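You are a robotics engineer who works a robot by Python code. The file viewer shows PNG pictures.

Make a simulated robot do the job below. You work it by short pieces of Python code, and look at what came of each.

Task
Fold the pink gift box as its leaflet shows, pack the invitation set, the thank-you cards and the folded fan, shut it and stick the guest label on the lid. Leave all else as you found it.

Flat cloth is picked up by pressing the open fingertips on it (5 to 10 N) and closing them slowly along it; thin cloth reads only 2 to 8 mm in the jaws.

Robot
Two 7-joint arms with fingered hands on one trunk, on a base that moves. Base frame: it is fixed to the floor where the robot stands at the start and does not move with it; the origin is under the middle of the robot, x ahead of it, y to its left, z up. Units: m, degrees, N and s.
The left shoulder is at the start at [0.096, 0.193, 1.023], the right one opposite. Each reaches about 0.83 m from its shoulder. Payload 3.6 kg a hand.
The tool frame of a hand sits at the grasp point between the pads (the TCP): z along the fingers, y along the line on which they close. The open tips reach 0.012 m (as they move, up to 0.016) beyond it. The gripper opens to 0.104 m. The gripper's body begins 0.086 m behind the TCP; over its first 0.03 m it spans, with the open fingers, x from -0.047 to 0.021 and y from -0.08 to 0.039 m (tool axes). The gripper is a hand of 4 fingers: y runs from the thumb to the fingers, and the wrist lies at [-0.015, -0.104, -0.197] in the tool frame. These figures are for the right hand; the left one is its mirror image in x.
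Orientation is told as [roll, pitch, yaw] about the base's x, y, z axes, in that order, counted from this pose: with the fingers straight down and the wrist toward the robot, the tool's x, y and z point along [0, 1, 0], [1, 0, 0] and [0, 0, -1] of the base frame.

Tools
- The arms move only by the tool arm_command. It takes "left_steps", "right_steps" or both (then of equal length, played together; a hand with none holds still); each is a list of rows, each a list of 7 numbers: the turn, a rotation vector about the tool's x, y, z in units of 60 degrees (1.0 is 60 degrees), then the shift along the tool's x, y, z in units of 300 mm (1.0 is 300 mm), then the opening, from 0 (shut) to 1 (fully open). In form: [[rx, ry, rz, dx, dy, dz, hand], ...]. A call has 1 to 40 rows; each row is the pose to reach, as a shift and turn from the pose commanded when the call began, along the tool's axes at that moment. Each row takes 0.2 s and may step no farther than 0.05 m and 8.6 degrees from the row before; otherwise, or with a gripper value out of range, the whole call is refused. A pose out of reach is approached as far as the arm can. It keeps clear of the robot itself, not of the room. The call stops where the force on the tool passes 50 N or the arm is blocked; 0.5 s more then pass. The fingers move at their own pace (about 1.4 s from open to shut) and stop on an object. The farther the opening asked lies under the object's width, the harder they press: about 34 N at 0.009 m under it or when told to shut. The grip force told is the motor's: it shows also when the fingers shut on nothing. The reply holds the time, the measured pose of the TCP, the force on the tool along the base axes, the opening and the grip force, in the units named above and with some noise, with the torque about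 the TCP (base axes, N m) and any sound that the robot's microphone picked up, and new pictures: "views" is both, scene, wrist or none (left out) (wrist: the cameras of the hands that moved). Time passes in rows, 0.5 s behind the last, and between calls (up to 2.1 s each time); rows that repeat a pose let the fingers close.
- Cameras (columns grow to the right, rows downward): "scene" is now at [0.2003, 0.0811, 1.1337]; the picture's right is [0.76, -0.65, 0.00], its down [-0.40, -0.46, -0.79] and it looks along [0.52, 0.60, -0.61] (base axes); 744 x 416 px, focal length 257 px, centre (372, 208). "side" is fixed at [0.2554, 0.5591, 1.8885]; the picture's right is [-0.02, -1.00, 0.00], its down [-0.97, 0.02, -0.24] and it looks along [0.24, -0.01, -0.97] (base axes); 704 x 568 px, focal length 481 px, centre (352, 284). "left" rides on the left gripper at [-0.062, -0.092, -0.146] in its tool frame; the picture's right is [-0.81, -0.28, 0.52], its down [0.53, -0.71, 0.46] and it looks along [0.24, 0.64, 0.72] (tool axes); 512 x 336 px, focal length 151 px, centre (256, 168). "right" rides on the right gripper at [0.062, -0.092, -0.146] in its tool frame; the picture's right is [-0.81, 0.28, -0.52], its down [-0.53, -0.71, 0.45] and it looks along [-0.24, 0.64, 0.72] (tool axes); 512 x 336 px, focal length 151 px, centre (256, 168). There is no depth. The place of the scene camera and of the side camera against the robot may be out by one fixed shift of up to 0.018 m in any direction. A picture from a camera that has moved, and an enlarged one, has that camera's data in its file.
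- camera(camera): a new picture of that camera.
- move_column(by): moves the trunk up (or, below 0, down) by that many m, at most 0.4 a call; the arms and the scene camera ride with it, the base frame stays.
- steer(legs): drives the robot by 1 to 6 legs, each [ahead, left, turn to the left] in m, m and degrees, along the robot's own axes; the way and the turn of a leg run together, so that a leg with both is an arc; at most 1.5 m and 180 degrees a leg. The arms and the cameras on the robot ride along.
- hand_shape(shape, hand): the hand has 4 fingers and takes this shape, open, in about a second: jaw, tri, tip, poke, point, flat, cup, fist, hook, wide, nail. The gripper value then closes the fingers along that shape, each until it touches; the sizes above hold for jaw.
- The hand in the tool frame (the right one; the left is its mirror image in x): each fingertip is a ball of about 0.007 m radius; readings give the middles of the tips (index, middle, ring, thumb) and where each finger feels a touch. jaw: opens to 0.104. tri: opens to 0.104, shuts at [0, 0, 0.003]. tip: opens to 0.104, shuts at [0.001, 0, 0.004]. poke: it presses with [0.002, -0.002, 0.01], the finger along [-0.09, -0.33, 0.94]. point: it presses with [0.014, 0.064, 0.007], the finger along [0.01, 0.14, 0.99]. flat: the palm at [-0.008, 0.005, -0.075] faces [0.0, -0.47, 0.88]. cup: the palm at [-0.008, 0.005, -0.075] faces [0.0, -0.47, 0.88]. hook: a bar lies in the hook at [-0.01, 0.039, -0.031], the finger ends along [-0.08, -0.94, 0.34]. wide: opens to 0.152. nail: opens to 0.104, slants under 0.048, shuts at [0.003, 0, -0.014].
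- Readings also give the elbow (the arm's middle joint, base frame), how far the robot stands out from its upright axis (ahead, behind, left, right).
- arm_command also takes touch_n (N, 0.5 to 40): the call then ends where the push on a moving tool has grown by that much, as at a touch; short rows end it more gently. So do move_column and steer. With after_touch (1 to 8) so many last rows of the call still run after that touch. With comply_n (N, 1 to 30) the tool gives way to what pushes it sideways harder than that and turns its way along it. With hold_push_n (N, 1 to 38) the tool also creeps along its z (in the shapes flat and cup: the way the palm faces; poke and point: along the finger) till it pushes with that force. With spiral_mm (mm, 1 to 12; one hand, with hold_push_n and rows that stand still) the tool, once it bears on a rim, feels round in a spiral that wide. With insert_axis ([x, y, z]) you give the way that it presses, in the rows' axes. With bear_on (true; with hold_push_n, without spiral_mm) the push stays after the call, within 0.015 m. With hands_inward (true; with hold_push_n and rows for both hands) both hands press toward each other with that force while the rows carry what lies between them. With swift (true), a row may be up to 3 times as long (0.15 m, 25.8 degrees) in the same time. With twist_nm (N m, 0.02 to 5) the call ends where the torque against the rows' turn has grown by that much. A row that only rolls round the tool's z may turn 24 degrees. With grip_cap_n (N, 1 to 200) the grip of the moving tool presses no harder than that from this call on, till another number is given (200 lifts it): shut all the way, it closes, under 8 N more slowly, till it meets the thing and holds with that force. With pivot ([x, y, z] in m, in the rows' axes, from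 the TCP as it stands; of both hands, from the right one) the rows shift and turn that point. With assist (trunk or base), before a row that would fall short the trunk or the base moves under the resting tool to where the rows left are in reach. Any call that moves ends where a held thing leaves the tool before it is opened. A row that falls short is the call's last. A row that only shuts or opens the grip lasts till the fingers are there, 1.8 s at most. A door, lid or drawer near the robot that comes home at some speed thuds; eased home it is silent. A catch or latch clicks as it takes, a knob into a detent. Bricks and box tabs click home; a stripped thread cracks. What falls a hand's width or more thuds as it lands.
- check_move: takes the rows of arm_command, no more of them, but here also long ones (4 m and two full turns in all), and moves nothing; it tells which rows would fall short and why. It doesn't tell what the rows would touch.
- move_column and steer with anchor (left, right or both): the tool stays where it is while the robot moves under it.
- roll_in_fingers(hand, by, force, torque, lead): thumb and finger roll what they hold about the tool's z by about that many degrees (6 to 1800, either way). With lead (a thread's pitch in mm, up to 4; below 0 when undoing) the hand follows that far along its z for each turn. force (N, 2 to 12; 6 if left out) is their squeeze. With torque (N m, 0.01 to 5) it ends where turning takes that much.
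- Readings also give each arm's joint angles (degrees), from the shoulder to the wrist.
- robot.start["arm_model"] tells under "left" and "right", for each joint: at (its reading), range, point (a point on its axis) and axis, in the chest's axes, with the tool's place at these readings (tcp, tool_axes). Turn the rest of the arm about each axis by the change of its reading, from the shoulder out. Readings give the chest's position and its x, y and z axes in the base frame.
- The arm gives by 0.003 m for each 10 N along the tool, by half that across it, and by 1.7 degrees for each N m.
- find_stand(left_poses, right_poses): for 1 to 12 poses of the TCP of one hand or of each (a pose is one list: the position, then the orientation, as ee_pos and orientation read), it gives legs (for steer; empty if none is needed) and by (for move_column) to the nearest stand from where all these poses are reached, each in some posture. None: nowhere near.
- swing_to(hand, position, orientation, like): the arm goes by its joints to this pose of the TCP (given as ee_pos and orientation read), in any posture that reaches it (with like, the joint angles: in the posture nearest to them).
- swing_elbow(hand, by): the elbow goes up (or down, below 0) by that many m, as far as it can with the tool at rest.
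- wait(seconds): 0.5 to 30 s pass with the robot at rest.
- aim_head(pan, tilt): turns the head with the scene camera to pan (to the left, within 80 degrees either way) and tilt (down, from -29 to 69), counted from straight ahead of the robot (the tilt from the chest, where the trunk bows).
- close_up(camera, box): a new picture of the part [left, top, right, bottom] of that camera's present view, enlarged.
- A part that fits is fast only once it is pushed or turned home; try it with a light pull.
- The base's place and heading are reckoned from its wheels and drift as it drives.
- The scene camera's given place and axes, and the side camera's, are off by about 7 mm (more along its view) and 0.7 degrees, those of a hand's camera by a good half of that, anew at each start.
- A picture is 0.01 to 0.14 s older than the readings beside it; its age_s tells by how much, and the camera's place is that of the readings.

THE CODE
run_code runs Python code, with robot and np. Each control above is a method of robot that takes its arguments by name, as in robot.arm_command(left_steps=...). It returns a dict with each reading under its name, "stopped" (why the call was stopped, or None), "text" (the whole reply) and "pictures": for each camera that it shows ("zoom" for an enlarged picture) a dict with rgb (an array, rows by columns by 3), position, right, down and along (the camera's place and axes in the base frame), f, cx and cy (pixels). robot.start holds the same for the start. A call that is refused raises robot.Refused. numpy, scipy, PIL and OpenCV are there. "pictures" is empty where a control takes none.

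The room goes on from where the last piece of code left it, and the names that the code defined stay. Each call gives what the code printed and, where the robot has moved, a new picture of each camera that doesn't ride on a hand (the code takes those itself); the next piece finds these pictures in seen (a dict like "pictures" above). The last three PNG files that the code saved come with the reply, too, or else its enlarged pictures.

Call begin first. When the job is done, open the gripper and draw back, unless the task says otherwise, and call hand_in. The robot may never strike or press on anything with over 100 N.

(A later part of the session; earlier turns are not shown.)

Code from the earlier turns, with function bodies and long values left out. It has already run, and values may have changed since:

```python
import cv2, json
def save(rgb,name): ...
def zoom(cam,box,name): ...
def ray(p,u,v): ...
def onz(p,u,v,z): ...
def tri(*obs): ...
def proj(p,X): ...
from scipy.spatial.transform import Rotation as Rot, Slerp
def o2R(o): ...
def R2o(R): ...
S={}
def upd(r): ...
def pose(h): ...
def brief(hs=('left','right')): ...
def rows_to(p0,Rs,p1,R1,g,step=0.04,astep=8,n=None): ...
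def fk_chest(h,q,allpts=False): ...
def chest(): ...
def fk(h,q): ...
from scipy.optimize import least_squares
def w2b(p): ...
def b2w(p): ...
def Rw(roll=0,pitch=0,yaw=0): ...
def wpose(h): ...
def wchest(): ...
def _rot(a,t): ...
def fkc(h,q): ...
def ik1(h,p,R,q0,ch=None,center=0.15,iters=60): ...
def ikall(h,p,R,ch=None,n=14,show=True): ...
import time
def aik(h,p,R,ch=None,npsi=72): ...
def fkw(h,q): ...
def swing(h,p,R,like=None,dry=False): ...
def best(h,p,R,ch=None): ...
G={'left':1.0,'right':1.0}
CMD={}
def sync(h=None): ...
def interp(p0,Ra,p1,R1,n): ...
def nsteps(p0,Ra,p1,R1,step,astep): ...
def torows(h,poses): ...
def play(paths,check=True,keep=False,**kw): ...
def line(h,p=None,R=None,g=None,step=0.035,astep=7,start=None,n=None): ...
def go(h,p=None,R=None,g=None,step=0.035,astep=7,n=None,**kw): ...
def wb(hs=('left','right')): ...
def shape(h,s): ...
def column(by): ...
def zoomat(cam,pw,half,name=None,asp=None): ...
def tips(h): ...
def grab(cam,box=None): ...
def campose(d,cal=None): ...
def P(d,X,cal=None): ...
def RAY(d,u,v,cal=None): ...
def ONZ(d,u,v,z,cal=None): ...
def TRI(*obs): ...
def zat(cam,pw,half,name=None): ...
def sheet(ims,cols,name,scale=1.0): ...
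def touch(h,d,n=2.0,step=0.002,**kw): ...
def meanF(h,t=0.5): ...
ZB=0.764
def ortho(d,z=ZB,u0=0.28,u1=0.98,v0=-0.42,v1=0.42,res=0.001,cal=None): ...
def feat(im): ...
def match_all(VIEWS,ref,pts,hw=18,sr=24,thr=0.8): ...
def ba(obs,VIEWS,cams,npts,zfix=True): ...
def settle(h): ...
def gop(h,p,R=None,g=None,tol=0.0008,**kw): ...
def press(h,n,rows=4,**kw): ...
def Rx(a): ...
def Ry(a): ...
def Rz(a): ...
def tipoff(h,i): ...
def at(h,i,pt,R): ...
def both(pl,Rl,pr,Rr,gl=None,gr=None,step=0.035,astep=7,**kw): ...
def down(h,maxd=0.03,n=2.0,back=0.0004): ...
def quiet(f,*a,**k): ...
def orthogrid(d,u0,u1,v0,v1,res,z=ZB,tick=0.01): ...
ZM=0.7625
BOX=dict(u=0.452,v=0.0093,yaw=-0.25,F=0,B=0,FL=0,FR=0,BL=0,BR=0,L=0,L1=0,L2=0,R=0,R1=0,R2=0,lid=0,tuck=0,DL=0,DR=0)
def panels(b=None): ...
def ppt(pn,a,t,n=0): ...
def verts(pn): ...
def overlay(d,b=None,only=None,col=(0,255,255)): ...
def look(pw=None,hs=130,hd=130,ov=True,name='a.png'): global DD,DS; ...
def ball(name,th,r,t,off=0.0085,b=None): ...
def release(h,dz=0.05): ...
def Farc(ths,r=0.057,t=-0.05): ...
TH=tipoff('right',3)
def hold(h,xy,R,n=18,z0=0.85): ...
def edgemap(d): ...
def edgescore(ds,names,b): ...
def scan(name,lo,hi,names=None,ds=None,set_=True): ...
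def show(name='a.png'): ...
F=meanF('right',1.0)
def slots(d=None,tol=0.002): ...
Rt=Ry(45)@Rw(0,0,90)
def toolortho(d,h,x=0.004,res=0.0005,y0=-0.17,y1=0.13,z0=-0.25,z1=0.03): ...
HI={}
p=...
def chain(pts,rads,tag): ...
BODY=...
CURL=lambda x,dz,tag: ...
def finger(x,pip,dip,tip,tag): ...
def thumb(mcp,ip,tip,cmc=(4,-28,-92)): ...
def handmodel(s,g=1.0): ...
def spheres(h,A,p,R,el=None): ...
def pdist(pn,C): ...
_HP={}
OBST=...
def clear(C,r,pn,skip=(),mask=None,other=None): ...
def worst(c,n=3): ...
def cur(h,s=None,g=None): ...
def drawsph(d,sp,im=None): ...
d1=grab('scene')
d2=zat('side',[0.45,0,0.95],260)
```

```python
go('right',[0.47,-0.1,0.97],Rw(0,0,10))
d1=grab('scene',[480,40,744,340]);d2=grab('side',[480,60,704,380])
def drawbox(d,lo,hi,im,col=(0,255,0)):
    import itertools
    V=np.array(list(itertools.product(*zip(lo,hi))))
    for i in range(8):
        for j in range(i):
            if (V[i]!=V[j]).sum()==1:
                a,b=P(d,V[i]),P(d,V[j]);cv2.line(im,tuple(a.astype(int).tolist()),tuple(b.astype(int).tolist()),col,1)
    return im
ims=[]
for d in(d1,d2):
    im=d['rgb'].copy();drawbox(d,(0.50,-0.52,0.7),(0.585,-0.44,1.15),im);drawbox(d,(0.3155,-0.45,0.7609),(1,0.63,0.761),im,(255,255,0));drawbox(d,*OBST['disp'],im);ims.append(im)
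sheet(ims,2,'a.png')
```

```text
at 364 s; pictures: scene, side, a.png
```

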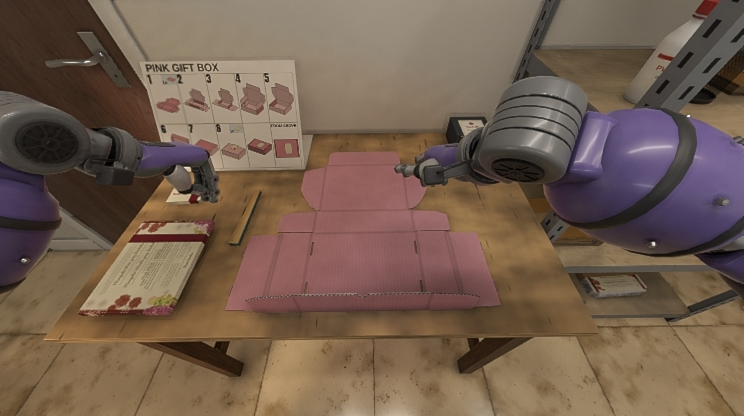

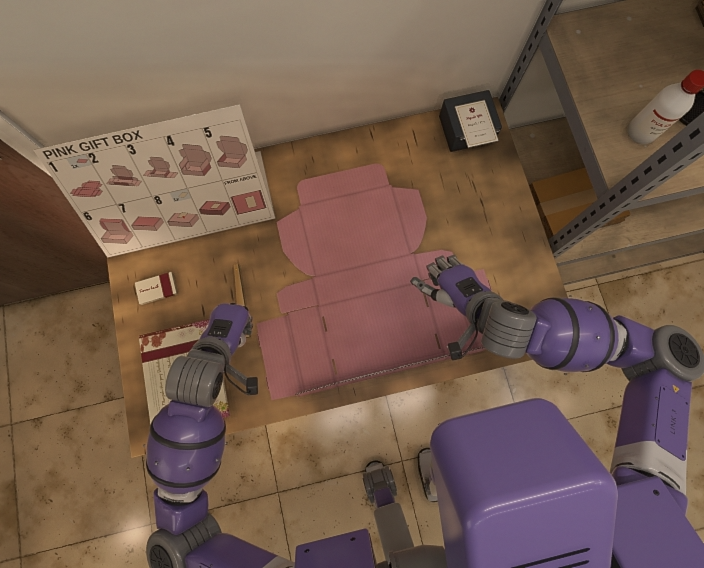

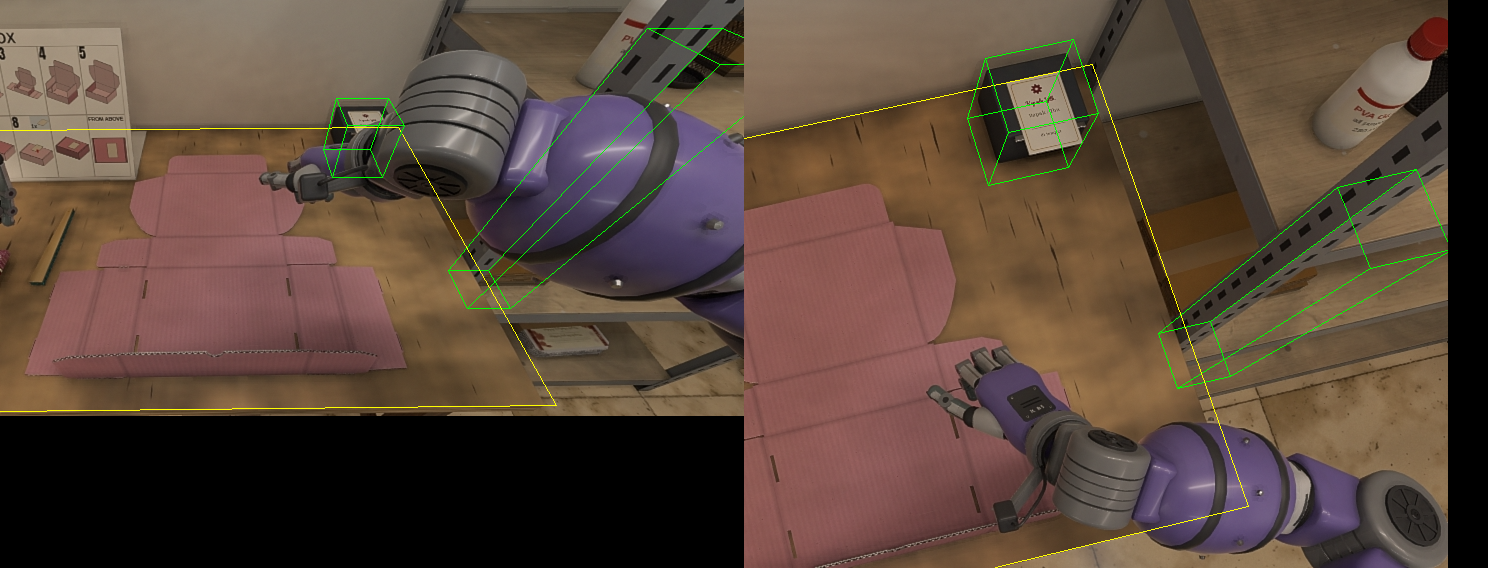

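```python
OBST['post']=((0.56,-0.51,0),(0.61,-0.455,2)); OBST['shelf']=((0.565,-1.2,0),(1.0,-0.46,2)); OBST['table']=((0.3155,-0.435,0.68),(1.0,0.63,0.761)); OBST['wall']=((0.995,-2,0),(1.2,2,2))
def trunk(): return -S['trunk travel left (down, up)'][0]-0.252
def chest_at(t,du=0,dv=0):
    ks=[0.0,0.15,0.18,0.215,0.28]
    x=np.interp(t,ks,[0.0816,0.0506,0.0434,0.0306,-0.0137]);z=np.interp(t,ks,[1.034,1.1775,1.2105,1.2481,1.3125]);b=np.interp(t,ks,[36.8,28.1,25.3,20.9,8.0])
    if t<0: z=1.034+t*0.96;b=36.8;x=0.0816
    return np.array([x+du,0.0045+dv,z]),Ry(b)
RND=Rot.random(6000,random_state=1).as_matrix()
def tipof(A,tag,h='right'):
    t=A[A[:,4]==tag][-1,:3].copy()
    if h=='left': t[0]*=-1
    return t
def evalpose(h,A,tag,pt,R,pn,skip=(),ch=None,other=None,near=0.02,arm=True,contact=()):
    """min clearance; spheres within `near` of the contact tip may touch the contact panels"""
    p=np.array(pt)-R@tipof(A,tag,h);el=None;m=99;q=None
    if arm:
        q,m,el=best(h,p,R,ch)
        if q is None: return -1,-99,{},None
    C,r,tg=spheres(h,A,p,R,el)
    far=np.linalg.norm(C-pt,axis=1)>near
    c=clear(C,r,pn,skip,far,other)
    return min(c.values()),m,c,q
def search(h,A,tag,pt,pn,skip=(),ch=None,other=None,near=0.02,top=4,mmin=8,cap=0.03):
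    sc=np.array([evalpose(h,A,tag,pt,R,pn,skip,None,other,near,False)[0] if R[2,2]<0.5 else -1 for R in RND])
    out=[]
    for i in np.argsort(-sc)[:500]:
        if sc[i]<-0.012: break
        c,m,cc,q=evalpose(h,A,tag,pt,RND[i],pn,skip,ch,other,near)
        if m>=mmin: out.append((min(c,cap)+m*1e-4,c,m,cc,RND[i],q))
    out.sort(key=lambda o:-o[0])
    for o in out[:top]: print('   ',R2o(o[4]).round(),'z',o[4][:,2].round(2),'y',o[4][:,1].round(2),'m',round(o[2]),worst(o[3]),np.round(o[5]))
    return out
t=time.time()
for s,tag in(('point',0),('tip',3),('poke',0)):
    A=handmodel(s)
    for th,ear in((14,50),(60,45),(95,30),(128,5)):
        b=dict(BOX,B=th,BR=ear);print(s,th)
        search('right',A,tag,ball('B',th,0.06,-0.115),panels(b),ch=chest_at(0.08),top=3)
print(time.time()-t)
```

```text
point 14
    [-17.  22.  79.] z [ 0.23 -0.41 -0.88] y [ 0.17  0.91 -0.38] m 42 B:5 BR:7 lid:10 [ 99.  33. -69.  81.  68. -73. -45.]
    [-16.  24.  85.] z [ 0.24 -0.41 -0.88] y [ 0.09  0.91 -0.4 ] m 40 B:5 BR:9 lid:10 [101.  31. -69.  77.  70. -75. -51.]
    [-25.  36. 113.] z [ 0.6  -0.32 -0.74] y [-0.32  0.75 -0.58] m 41 B:5 BR:8 lid:13 [103.  30. -73.  80.  68. -74. -82.]
point 60
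    [ 50.  -5. -61.] z [ 0.7   0.33 -0.63] y [ 0.49 -0.87  0.08] m 31 B:5 BR:10 FR:10 [ 46.  10. -43. 113. -37. -83. 117.]
    [ 58.   3. -64.] z [ 0.76  0.39 -0.52] y [ 0.44 -0.9  -0.05] m 30 B:5 BR:9 FR:10 [ 45.  11. -43. 114. -37. -80. 128.]
    [-29.  65. 153.] z [ 0.92  0.07 -0.37] y [-0.38  0.2  -0.9 ] m 37 B:4 lid:7 DR:8 [ 102.   38.  -75.  107.   51.  -74. -108.]
point 95
    [60. 38. 54.] z [-0.88  0.26 -0.39] y [ 0.46  0.64 -0.61] m 12 DR:14 B:15 BR:15 [ 109.   22.  -83.   29.  124. -103.   -7.]
point 128
    [16. 63. 16.] z [-0.9   0.02 -0.44] y [ 0.44  0.13 -0.89] m 16 B:21 lid:23 BR:23 [ 122.   23. -101.   58.  116.  -99.   31.]
    [ 6. 56.  1.] z [-0.83  0.09 -0.55] y [ 0.55  0.01 -0.83] m 23 B:21 lid:21 DR:22 [ 124.   28. -101.   72.  111.  -92.   46.]
    [-18.  65. -18.] z [-0.91 -0.01 -0.41] y [ 0.41 -0.14 -0.9 ] m 11 B:22 lid:23 DR:24 [ 125.   13. -110.   51.  117. -104.   40.]
tip 14
    [-21. -22.  71.] z [ 0.46  0.22 -0.86] y [0.3  0.88 0.38] m 52 B:5 BR:8 lid:14 [ 71.  29. -42.  87.  69. -42. -49.]
    [ -3. -21.  57.] z [ 0.24  0.27 -0.93] y [0.5  0.79 0.36] m 50 B:5 BR:7 lid:8 [ 77.  27. -43.  78.  75. -47. -37.]
    [-25. -22.  72.] z [ 0.5   0.19 -0.84] y [0.29 0.88 0.38] m 52 B:5 BR:9 lid:14 [ 69.  29. -41.  90.  65. -40. -47.]
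tip 60
    [76.  4. 10.] z [-0.19  0.95 -0.24] y [ 0.98  0.18 -0.08] m 43 BR:6 B:7 DR:8 [ 74.  20. -22.  47. 106. -61.  -3.]
    [-54.  -1. 106.] z [ 0.77  0.23 -0.59] y [-0.28  0.96  0.02] m 39 B:5 BR:9 lid:9 [ 65.  37. -43. 105.  69. -43. -87.]
    [-60.   8. 115.] z [ 0.82  0.31 -0.49] y [-0.42  0.89 -0.15] m 39 B:5 BR:7 lid:11 [  63.   38.  -43.  105.   74.  -44. -107.]
tip 95
    [50. 14. 37.] z [-0.58  0.52 -0.62] y [ 0.78  0.58 -0.24] m 37 B:17 BR:17 DR:17 [ 95.  19. -51.  40. 102. -78.  -8.]
    [59. 12. 38.] z [-0.61  0.62 -0.5 ] y [ 0.77  0.6  -0.21] m 26 B:17 BR:17 lid:18 [ 95.  15. -44.  28. 104. -83. -14.]
    [48. 10. 41.] z [-0.58  0.48 -0.66] y [ 0.74  0.65 -0.17] m 36 DR:15 B:16 lid:17 [ 95.  19. -51.  40. 102. -79. -14.]
tip 128
    [42. 11. 49.] z [-0.6   0.32 -0.73] y [ 0.64  0.74 -0.2 ] m 39 B:22 table:23 BR:23 [ 96.  25. -63.  55. 106. -76. -12.]
    [36.  7. 45.] z [-0.49  0.34 -0.8 ] y [ 0.7   0.7  -0.12] m 43 B:21 lid:22 BR:22 [ 91.  29. -56.  67.  97. -72.  -7.]
    [30. 11. 56.] z [-0.51  0.13 -0.85] y [ 0.54  0.82 -0.2 ] m 38 B:22 lid:22 table:23 [ 98.  25. -65.  63.  99. -77. -15.]
poke 14
    [-15. -17.  46.] z [ 0.38  0.03 -0.92] y [0.67 0.68 0.3 ] m 45 B:3 BR:4 lid:7 [ 64.  33. -39.  99.  37. -47.  -7.]
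    [-12. -25.  23.] z [ 0.45 -0.03 -0.89] y [0.84 0.35 0.42] m 39 B:4 BR:5 FR:6 [ 61.  31. -45. 105.   2. -52.  33.]
    [-21. -15.  51.] z [ 0.44 -0.04 -0.9 ] y [0.61 0.75 0.26] m 44 B:3 BR:4 lid:8 [ 66.  35. -44. 100.  34. -47.  -8.]
poke 60
    [-25.  34. 142.] z [ 0.67  0.02 -0.75] y [-0.65  0.51 -0.57] m 40 B:4 DR:6 BR:6 [ 100.   35.  -72.   91.   77.  -75. -104.]
    [-10.  46. 174.] z [ 0.73  0.09 -0.68] y [-0.69  0.07 -0.72] m 38 B:4 DR:6 lid:7 [ 110.   33.  -87.   94. -106.   77.   61.]
    [-14.  38. 148.] z [ 0.64 -0.11 -0.76] y [-0.66  0.42 -0.62] m 35 B:4 DR:6 lid:8 [ 107.   30.  -81.   88.   77.  -80. -100.]
poke 95
    [81. 68. 34.] z [-0.67  0.74 -0.06] y [ 0.31  0.21 -0.93] m 15 B:16 BR:16 table:16 [ 101.   18.  -67.   23.  116. -100.   39.]
    [ 14.  60. -41.] z [-0.47  0.73 -0.49] y [ 0.38 -0.33 -0.86] m 33 B:14 BR:14 DR:14 [107.  35. -80.  70. -78.  82. -97.]
    [51. 59.  7.] z [-0.62  0.71 -0.32] y [ 0.51  0.06 -0.86] m 30 DR:14 lid:17 B:17 [ 98.  32. -67.  56. 107. -85.  51.]
poke 128
    [24. 29. 37.] z [-0.59  0.06 -0.8 ] y [ 0.7   0.53 -0.48] m 36 B:21 DR:21 lid:21 [105.  35. -76.  79.  93. -79.  17.]
    [29. 25. 43.] z [-0.6   0.09 -0.79] y [ 0.66  0.62 -0.43] m 36 B:21 DR:22 lid:22 [101.  35. -72.  76.  96. -79.   8.]
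    [48. 21. 47.] z [-0.71  0.33 -0.63] y [ 0.64  0.69 -0.36] m 34 B:21 DR:22 BR:24 [ 96.  33. -65.  63. 110. -81.  -2.]
70.13325667381287
at 364 s; pictures: none, as the robot has not moved
```

```python
def cost(h,A,tag,pt,R,pn,ch,other=None,skip=(),near=0.012,want=0.012,cpan=(),mwant=18):
    p=np.array(pt)-R@tipof(A,tag,h);q,m,el=best(h,p,R,ch)
    if q is None:
        c,C=ch or wchest();w=p+R@np.array([0,-0.104,-0.197]);return 50+100*abs(np.linalg.norm(w-c-C@np.array([0.02,0.19 if h=='left' else -0.19,0]))-0.42),{},-99,None
    C,r,tg=spheres(h,A,p,R,el);d=np.linalg.norm(C-pt,axis=1);cc={};J=0
    for k,v in pn.items():
        if k in skip: continue
        g=pdist(v,C)-r
        w_=np.minimum(want,np.maximum(d-near,0)*0.25)
        J+=(np.maximum(w_-g,0)[d>near]**2).sum()*2e4;cc[k]=g[d>near].min()
    for k,(lo,hi) in OBST.items():
        if k in skip: continue
        qq=np.maximum(np.array(lo)-C,C-np.array(hi));g=np.linalg.norm(np.maximum(qq,0),axis=1)+np.minimum(qq.max(1),0)-r
        w_=np.minimum(want*(1.5 if k=='table' else 3),np.maximum(d-near,0)*0.25)
        J+=(np.maximum(w_-g,0)[d>near]**2).sum()*2e4;cc[k]=g[d>near].min()
    if other is not None:
        g=(np.linalg.norm(C[:,None]-other[0][None],axis=2)-r[:,None]-other[1][None]).min(1);J+=(np.maximum(0.02-g,0)**2).sum()*1e4;cc['other']=g.min()
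    J+=max(0,mwant-m)**2*0.02
    return J,cc,m,q
def track(h,A,tag,wps,Rinit,ch=None,other=None,skip=(),maxstep=12,n=120,prefer=None,verbose=True,seed=0,**kw):
    """wps: list of (point, panels); local search of the orientation from one waypoint to the next"""
    rng=np.random.default_rng(seed);Rp=Rinit;out=[]
    for k,(pt,pn) in enumerate(wps):
        def f(x):
            R=Rot.from_rotvec(x,degrees=True).as_matrix()@Rp;J,cc,m,q=cost(h,A,tag,pt,R,pn,ch,other,skip,**kw)
            J+=0.002*(x@x)
            if prefer is not None: J+=prefer(k,R)
            return J,cc,m,q,R
        x=np.zeros(3);bst=f(x);s=6
        for i in range(n):
            y=x+rng.normal(size=3)*s*(1-0.9*i/n);ny=np.linalg.norm(y)
            if ny>maxstep: y*=maxstep/ny
            e=f(y)
            if e[0]<bst[0]: x,bst=y,e
        Rp=bst[4];out.append((np.array(pt)-Rp@tipof(A,tag,h),Rp))
        if verbose: print(k,np.round(pt,3),R2o(Rp).round(),'J %.1f m %d'%(bst[0],bst[2]),worst(bst[1],4),None if bst[3] is None else np.round(bst[3]))
    return out
for tr in (0.05,0.1,0.15):
    ch=chest_at(tr)
    print(tr,[round(best('left',p,Rw(0,pi,0),ch)[1]) for p,pi in(([0.365,0.06,0.808],5),([0.39,0.06,0.88],18),([0.41,0.06,0.945],30),([0.365,0.06,0.86],5))],
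      [round(best('right',np.array([0.682,-0.13,0.77])-Rw(0,-40,y)@TH,Rw(0,-40,y),ch)[1]) for y in(40,55,70)])
```

```text
0.05 [-2, 11, 21, -3] [51, 52, 28]
0.1 [3, 12, 25, 0] [53, 40, -99]
0.15 [10, 16, 29, 5] [43, -99, -99]
at 364 s; pictures: none, as the robot has not moved
```

```python
go('right',[0.55,-0.22,0.97],Rw(0,-10,30)); shape('right','nail'); go('right',g=0.55,n=4)
column(-0.065); print(trunk(),wchest()[0])
go('right',[0.6,-0.22,0.87],Rw(0,-40,45))
pn=panels()['F']; gp=ppt(pn,0.048,0.03); Rg=Rz(BOX['yaw'])@Rw(0,8,0); print(gp)
go('left',[0.44,0.14,0.89],Rw(0,10,0),g=0.45)
go('left',gp-0.05*Rg[:,2],Rg); gop('left',gp,Rg,step=0.01); wb(['left'])
go('left',g=0.0,n=5,grip_cap_n=15,keep=True); wb(['left'])
look(hs=200,hd=170)
```

```text
0.11599999999999999 [0.0571 0.0053 1.1449]
[0.3646 0.0539 0.8103]
left [0.3655 0.0523 0.8101] [0.3 8.2 0.8] F [-0.2  0.8  0.2] w 0.0457 0.2 J [  83   35  -81  136   30 -104   90]
left [0.3656 0.0539 0.8112] [0.3 8.1 0.7] F [-0.2 -0.7 -0.7] w 0.0 14.7 J [  83   35  -81  137   30 -104   90]
left_touch: [[-0.0054, -0.001, 0.0043], [0.0098, -0.0006, 0.004], [0.0279, -0.0009, 0.0012], [0.0006, -0.0041, 0.0017]]
at 378 s; pictures: scene, side, a.png
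```

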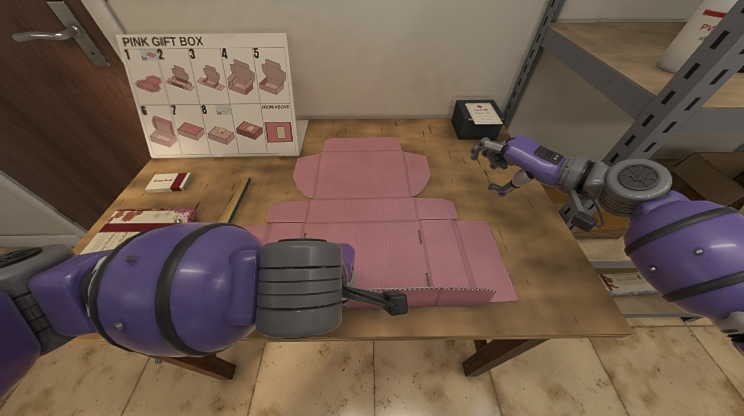

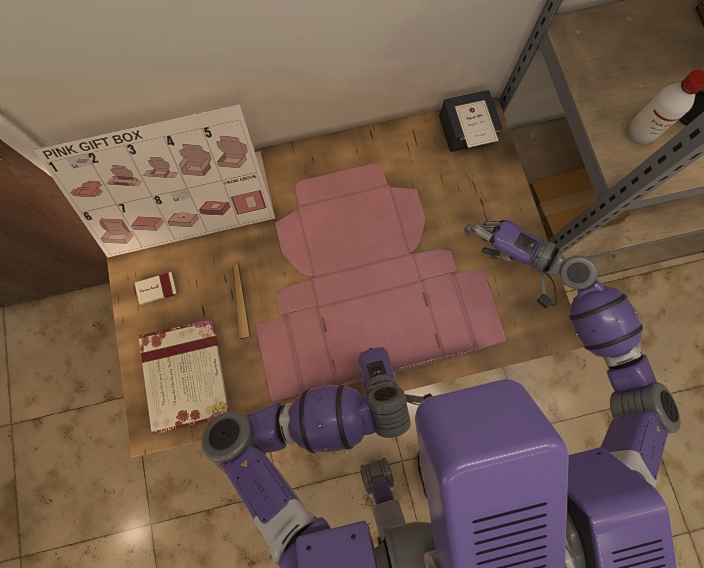

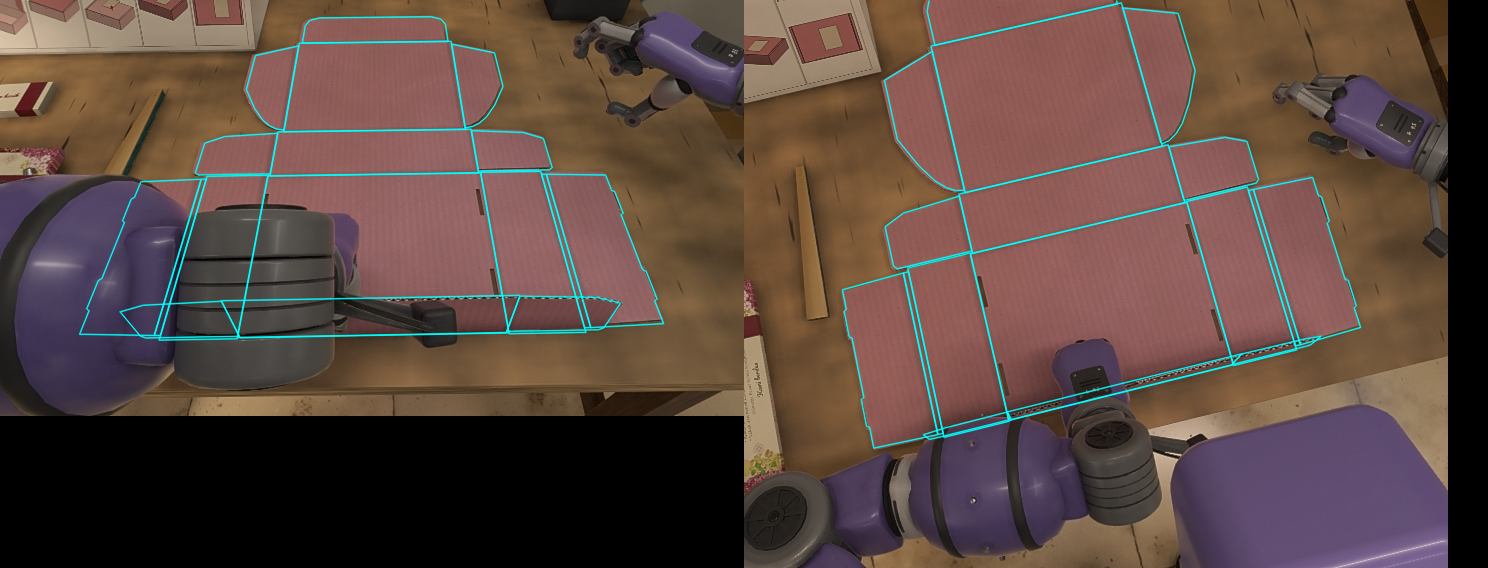

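```python
gp0,Rg0=CMD['left']; c0=np.array([panels()['F']['o'][0],gp0[1],ZM])
def liftpose(h):
    t=np.interp(h,[0,0.03,0.09,0.145,0.2],[0,9,19.5,26,32]);du=np.interp(h,[0,0.03,0.09,0.145,0.2],[0,0.002,0.012,0.028,0.05])
    return (c0+[du,0,h]+Ry(t)@(gp0-c0),Ry(t)@Rg0,0.0)
play({'left':[liftpose(h) for h in np.linspace(0.005,0.145,24)]},keep=True); print(meanF('left',1.0)); wb(['left'])
dr=zat('right',[0.68,-0.13,0.78],110,'a.png'); dd=zat('side',[0.68,-0.1,0.78],110,'b.png')
```

```text
[-0.0957 -0.2556 -0.62  ]
left [0.4127 0.0534 0.9506] [ 0.6 34.1  0.8] F [ 0.2 -0.  -1.1] w 0.0 14.7 J [ 115   32  -77  111   86 -101   79]
left_touch: [[-0.0063, 0.0002, 0.0057], [0.0095, -0.0016, 0.0045], [0.0279, -0.0016, 0.0008], [-0.0003, -0.0043, 0.0021]]
at 385 s; pictures: scene, side, a.png, b.png
```

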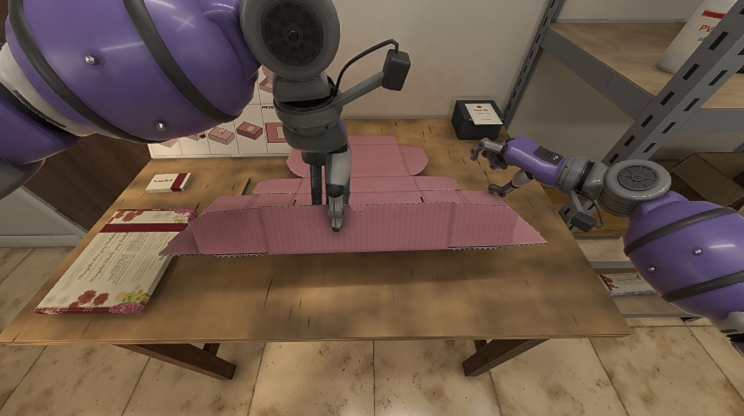

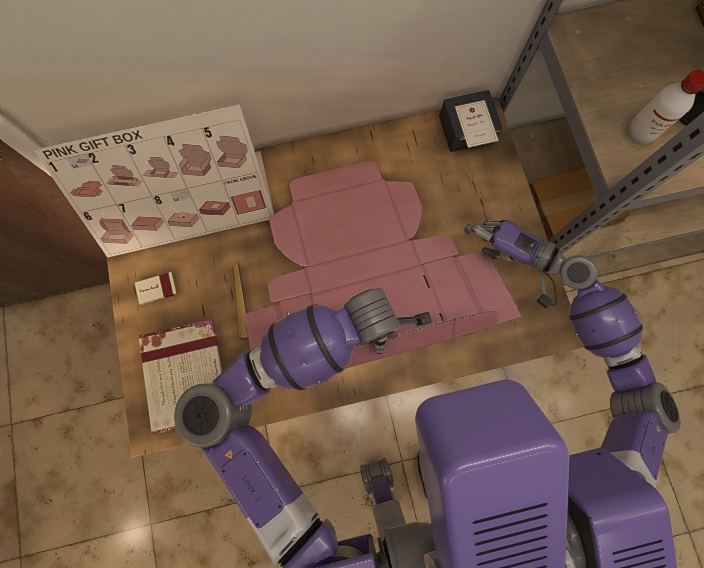

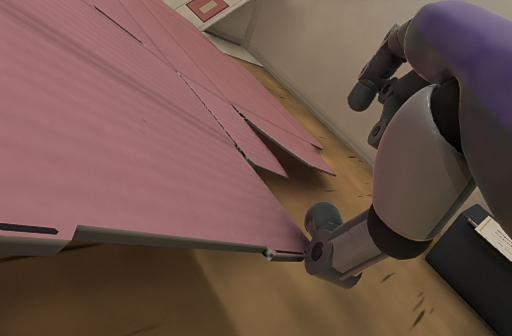

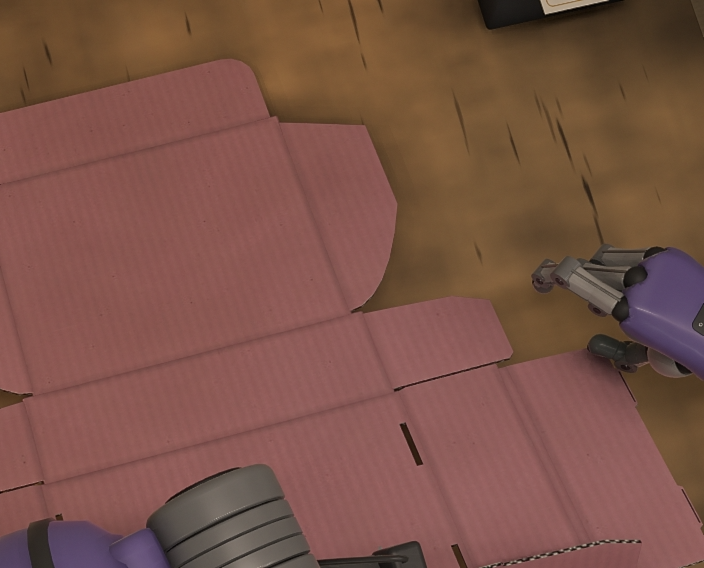

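```python
_pan=panels
def panels(b=None):
    b=b or BOX; out=_pan(b)
    if b.get('pitch',0) or b.get('roll',0):
        O=out['base']['o'].copy();T=Rz(b['yaw'])@Ry(b.get('pitch',0))@Rx(b.get('roll',0))@Rz(-b['yaw'])
        for pn in out.values():
            pn['o']=O+T@(pn['o']-O)
            for k in('a','t','n','a0','n0'):
                if k in pn: pn[k]=T@pn[k]
    return out
FLAT=dict(BOX)
dsn=zat('scene',[0.65,-0.1,0.78],120)
def vtx(b,name,i): return verts(panels(b)[name])[i]
obs=[(dd,'DR',6,(365,125)),(dd,'DR',5,(397,205)),(dd,'lid',1,(277,117)),(dd,'B',1,(362,313)),(dd,'B',0,(394,390)),(dd,'B',3,(43,482)),(dd,'B',2,(23,395)),(dd,'BR',3,(492,302)),(dd,'BR',4,(457,296)),
 (dr,'DR',6,(335,175)),(dr,'BR',3,(288,178)),(dr,'B',1,(233,105))]
keys=['u','v','z','yaw','pitch','roll','B','lid']
def fitpts(obs,keys,b0,prior={}):
    def res(x):
        b=dict(b0,**dict(zip(keys,x)));pn=panels(b)
        r=[P(d,verts(pn[n])[i])-uv for d,n,i,uv in obs]
        return np.r_[np.ravel(r),[(b[k]-v)*w for k,(v,w) in prior.items()]]
    s=least_squares(res,[b0.get(k,0) for k in keys],loss='soft_l1',x_scale=[0.001 if k in('u','v','z') else 1 for k in keys]);print(dict(zip(keys,s.x.round(4).tolist())),s.fun.round(0));return dict(b0,**dict(zip(keys,s.x)))
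TB=fitpts(obs,keys,dict(BOX,u=0.474,z=0.862,pitch=26,B=8,lid=8,tuck=2),prior={'z':(0.862,1000)})
sheet([overlay(dd,TB),overlay(dr,TB),overlay(dsn,TB)],2,'a.png')
print(verts(panels(TB)['DR']))
```

```text
{'u': 0.477, 'v': 0.0279, 'z': 0.862, 'yaw': 2.3377, 'pitch': 9.6198, 'roll': 2.0226, 'B': -7.2527, 'lid': 3.7937} [ 1.  2.  1. -0. -0. -0. -0. -2.  1.  1.  3. -2.  1.  1. -3. -2. -4.  1.  0.  0. -0. -1. -1. -0.  0.]
[[ 0.6494 -0.0848  0.8198]
 [ 0.6517 -0.0947  0.819 ]
 [ 0.6579 -0.1044  0.8172]
 [ 0.669  -0.1149  0.8144]
 [ 0.6919 -0.129   0.8087]
 [ 0.7295 -0.1454  0.7994]
 [ 0.8044 -0.1421  0.782 ]
 [ 0.8246 -0.0772  0.779 ]]
at 385 s; pictures: a.png
```

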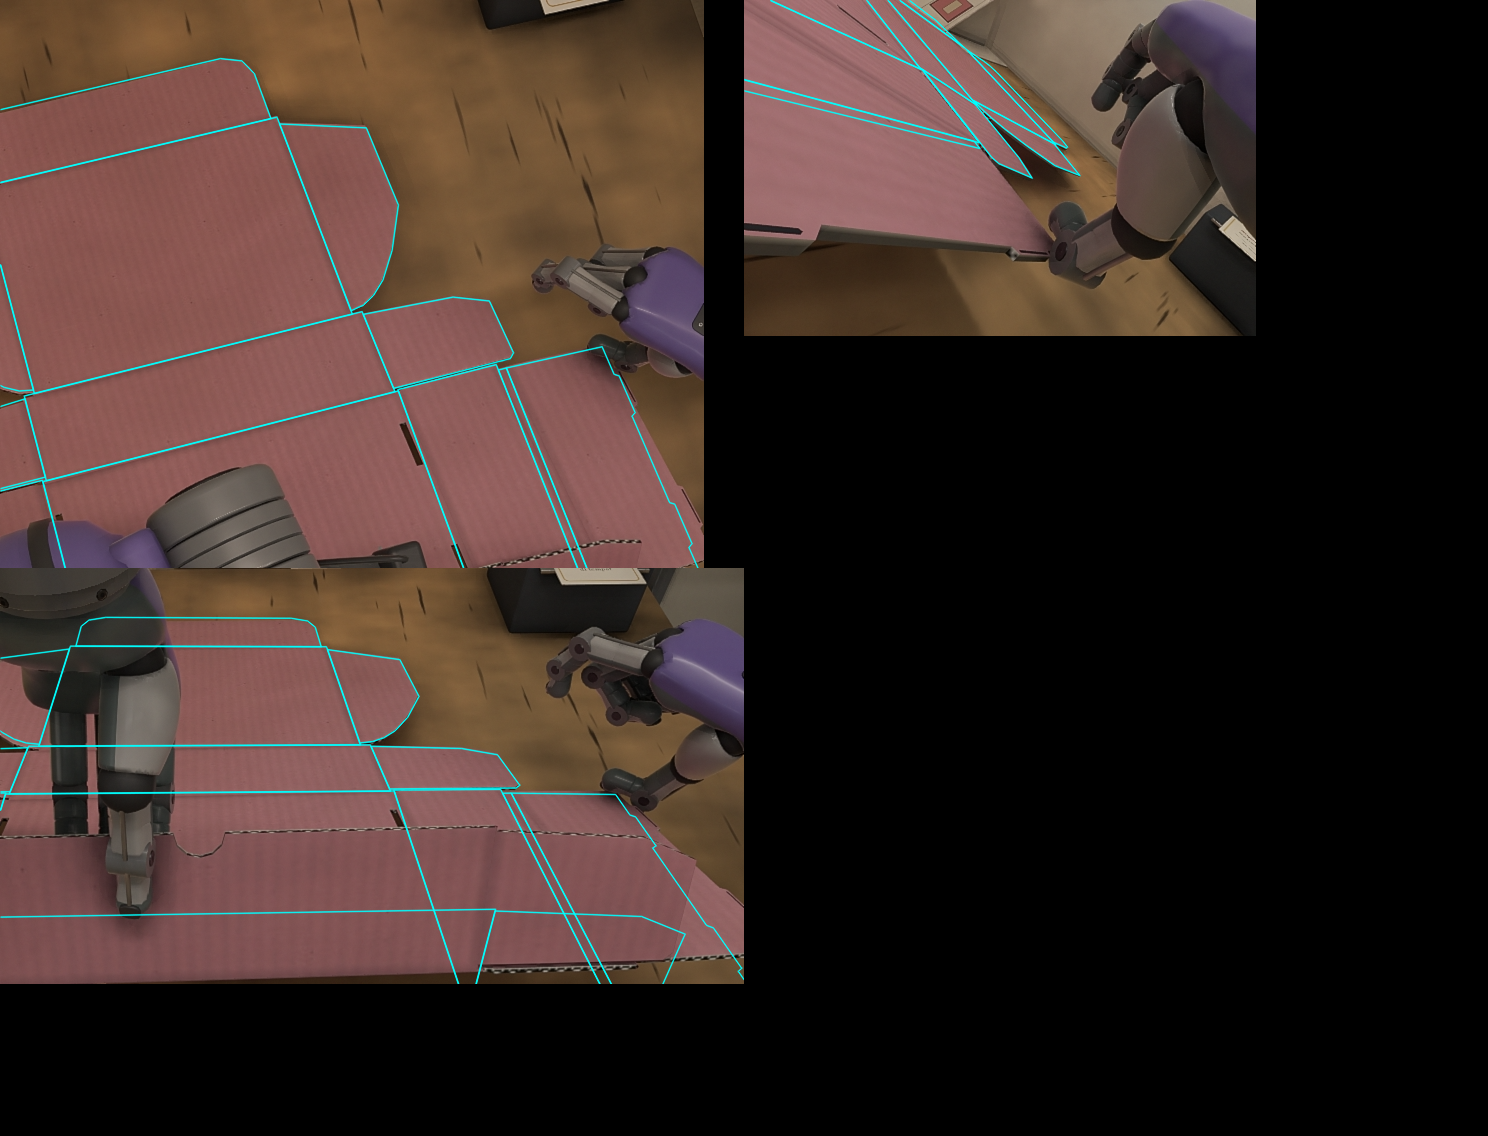

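```python
p,R=CMD['right']; go('right',p+[0.015,-0.005,0.035],R,step=0.01)
play({'left':[liftpose(h) for h in np.linspace(0.14,0.105,8)]},keep=True)
go('right',[0.665,-0.185,0.85],Rw(0,-40,50),step=0.015); wb()
dd=zat('side',[0.62,-0.05,0.8],130,'b.png'); dsn=zat('scene',[0.6,-0.05,0.8],150); dr=zat('right',[0.68,-0.11,0.79],150)
def refine(ds,names,keys,b0,steps):
    from scipy.optimize import minimize
    f=lambda x:-edgescore(ds,names,dict(b0,**{k:b0.get(k,0)+xi*s for k,xi,s in zip(keys,x,steps)}))
    bestx=None
    rng=np.random.default_rng(0)
    for i in range(6):
        s=minimize(f,rng.normal(size=len(keys))*(i>0),method='Powell',options=dict(xtol=0.05,ftol=1e-3),bounds=[(-4,4)]*len(keys))
        if bestx is None or s.fun<bestx.fun: bestx=s
    b=dict(b0,**{k:float(b0.get(k,0)+xi*s) for k,xi,s in zip(keys,bestx.x,steps)});print({k:round(b[k],4) for k in keys},round(-bestx.fun,2));return b
TB=dict(BOX,u=0.4725,v=0.027,z=0.8425,yaw=1.5,pitch=15,roll=0,B=3,lid=4,tuck=2)
TB=refine([dd,dsn,dr],['DR','BR','tuck','DL','BL','R2','FR'],['u','v','z','yaw','pitch','roll','B','lid'],TB,[0.002,0.002,0.002,0.5,1,0.7,1.5,1.5])
sheet([overlay(dd,TB),overlay(dr,TB),overlay(dsn,TB)],2,'a.png')
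print(verts(panels(TB)['DR']))
```

```text
left [0.3984 0.0519 0.9109] [ 0.6 29.5  0.9] F [-0.7 -0.1 -0.9] w 0.0 15.5 J [111  34 -80 119  78 -98  84]
right [ 0.6662 -0.1847  0.8487] [ -0.  -40.3  50.1] F [-0.1  0.1 -0.2] w 0.0567 0.0 J [ 67  33 -23  65 110 -49 -74]
left_touch: [[-0.007, -0.0005, 0.005], [0.0114, 0.0006, 0.0057], [0.0285, -0.0024, -0.0001], [-0.0006, -0.0028, 0.0029]]
{'u': 0.4731, 'v': 0.0293, 'z': 0.8426, 'yaw': 3.1562, 'pitch': 15.0426, 'roll': 2.6352, 'B': 3.7518, 'lid': 3.0501} 0.99
[[ 0.6462 -0.0815  0.7974]
 [ 0.6486 -0.0914  0.7966]
 [ 0.655  -0.101   0.7953]
 [ 0.6663 -0.1115  0.7933]
 [ 0.6897 -0.1253  0.7893]
 [ 0.728  -0.1414  0.783 ]
 [ 0.8042 -0.1376  0.772 ]
 [ 0.8241 -0.0726  0.7715]]
at 389 s; pictures: scene, side, b.png, a.png
```

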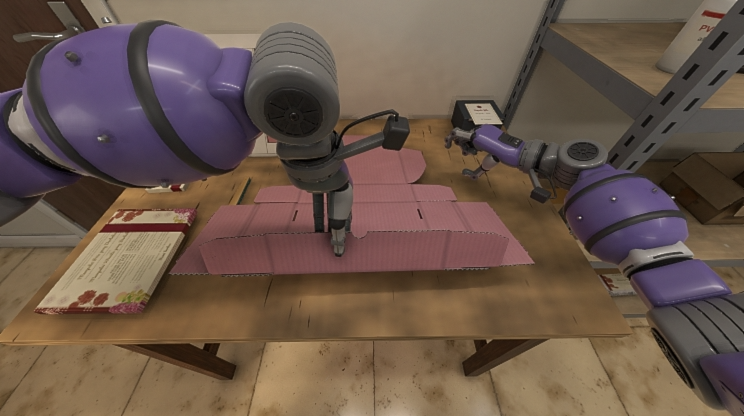

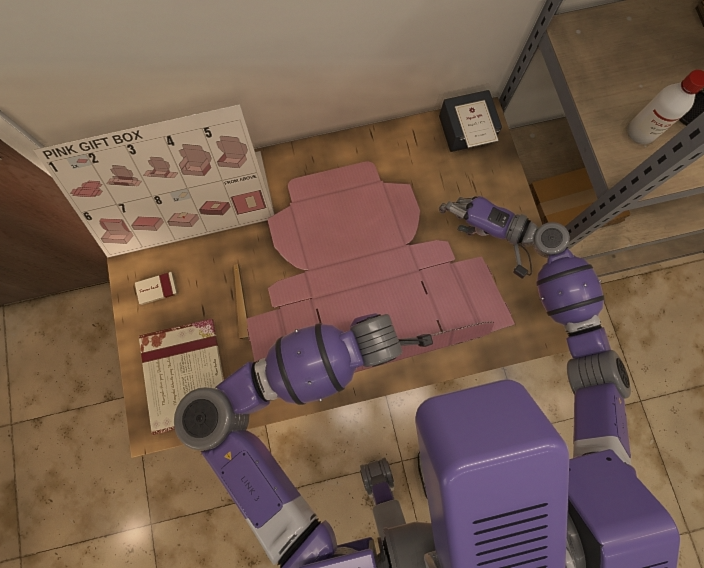

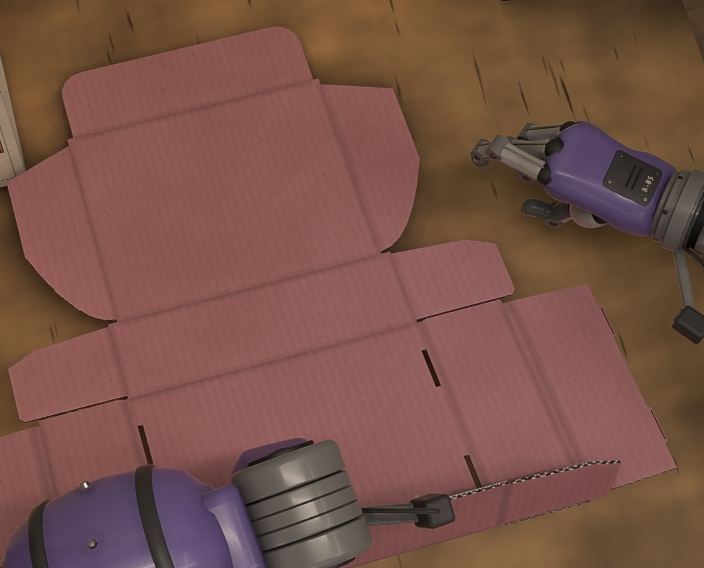

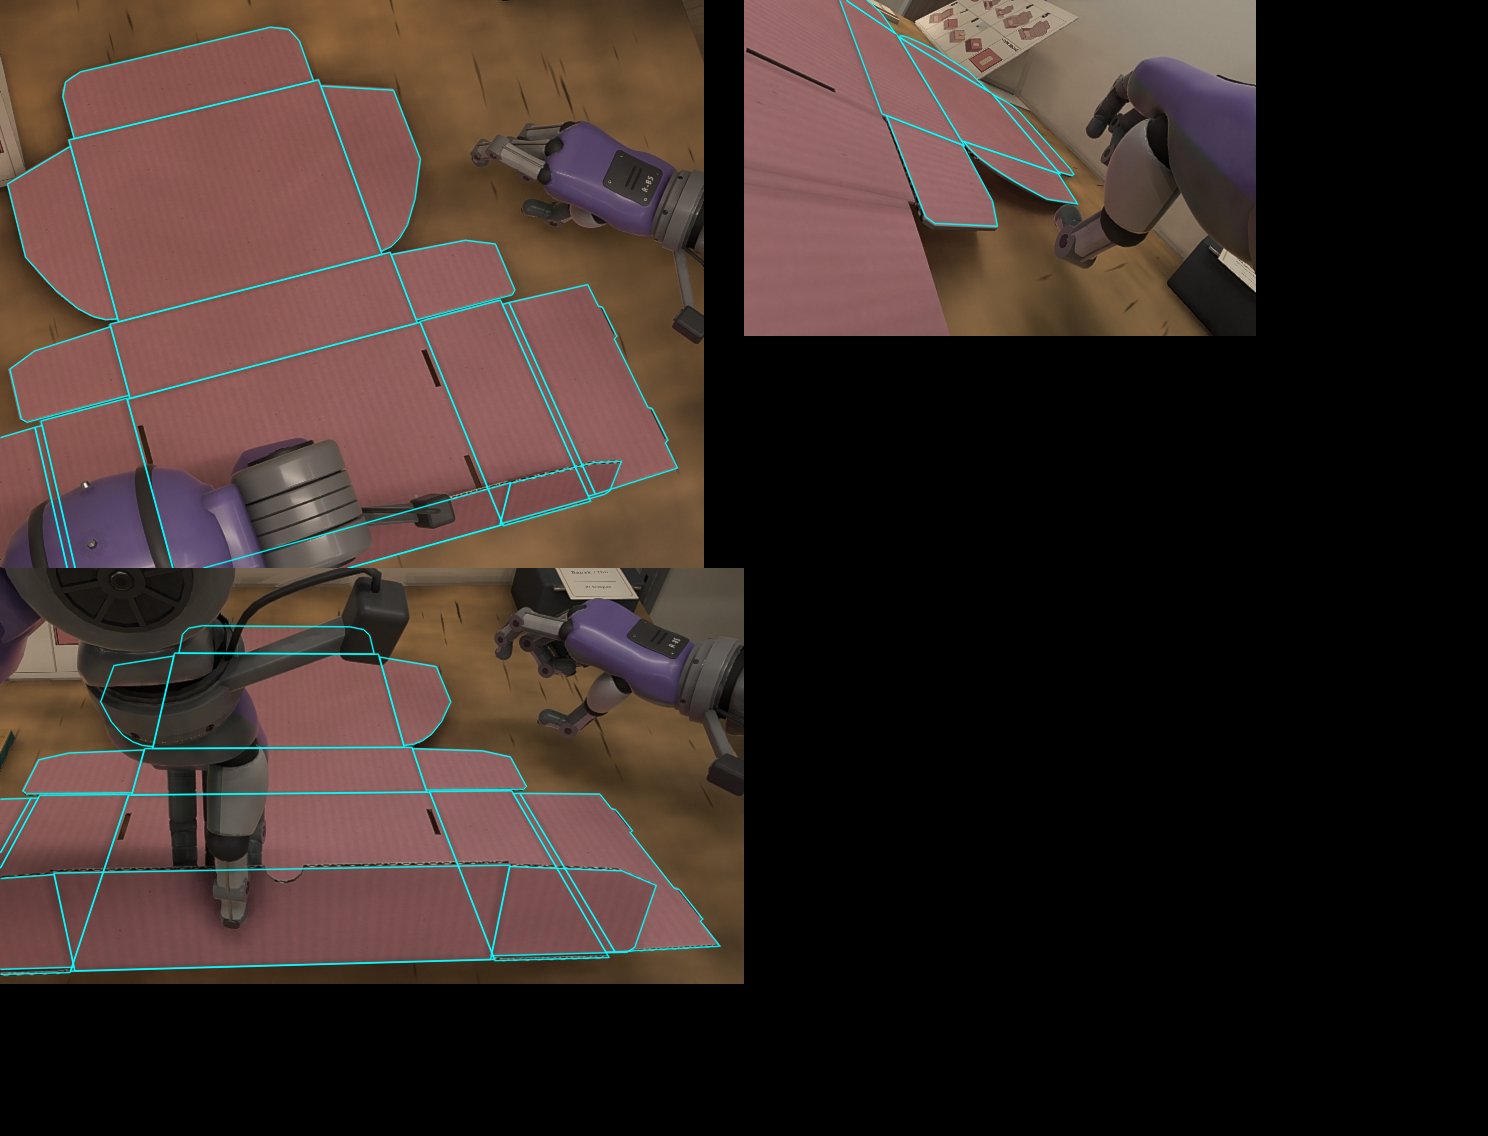

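```python
AN=handmodel('nail'); TH=tipoff('right',3); Rn=Rw(0,-35,52)
for pt in ([0.665,-0.165,0.80],[0.67,-0.152,0.7715],[0.695,-0.113,0.7715]):
    p=np.array(pt)-Rn@TH; q,m,el=best('right',p,Rn); C,r,tg=spheres('right',AN,p,Rn,el); print(pt,round(m),worst(clear(C,r,panels(TB)),5))
gop('right',np.array([0.665,-0.165,0.80])-Rn@TH,Rn,step=0.015)
gop('right',np.array([0.67,-0.152,0.776])-Rn@TH,Rn,step=0.006)
gop('right',np.array([0.67,-0.152,0.7715])-Rn@TH,Rn,step=0.003); print(tips('right')[3],meanF('right'))
go('right',np.array([0.695,-0.113,0.7715])-Rn@TH,Rn,step=0.004,keep=True); print(tips('right')[3],meanF('right'))
play({'left':[liftpose(h) for h in np.linspace(0.1,0.045,12)]},keep=True); wb()
dd=zat('side',[0.62,-0.03,0.8],150); dr=zat('right',[0.68,-0.11,0.79],90)
sheet([dd['rgb'],dr['rgb']],2,'a.png')
```

```text
[0.665, -0.165, 0.8] 54 BR:12 table:32 R2:38 DR:40 lid:55
[0.67, -0.152, 0.7715] 46 table:4 BR:6 R2:12 DR:16 lid:27
[0.695, -0.113, 0.7715] 34 DR:3 table:4 FR:8 R2:17 R1:17
[ 0.6701 -0.1515  0.7715] [ 0.0461 -0.3576  0.    ]
[ 0.6944 -0.1117  0.7711] [-0.3478 -0.0482 -0.01  ]
left [0.3799 0.0538 0.853 ] [ 0.2 20.   0.7] F [-0.9 -0.7 -1.3] w 0.0 14.9 J [106  36 -87 130  60 -94  93]
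right [ 0.7156 -0.0842  0.7861] [ -0.2 -35.   52.1] F [ 0.4 -0.2 -0.5] w 0.0571 0.0 J [ 80  14 -27  35 104 -48 -86]
left_touch: [[-0.0087, 0.0, 0.005], [0.0097, 0.0002, 0.0051], [0.027, -0.0022, 0.0], [-0.0005, -0.0035, 0.0026]]
right_touch: [-, -, -, [-0.0007, -0.0373, -0.0189]]
at 401 s; pictures: scene, side, a.png
```

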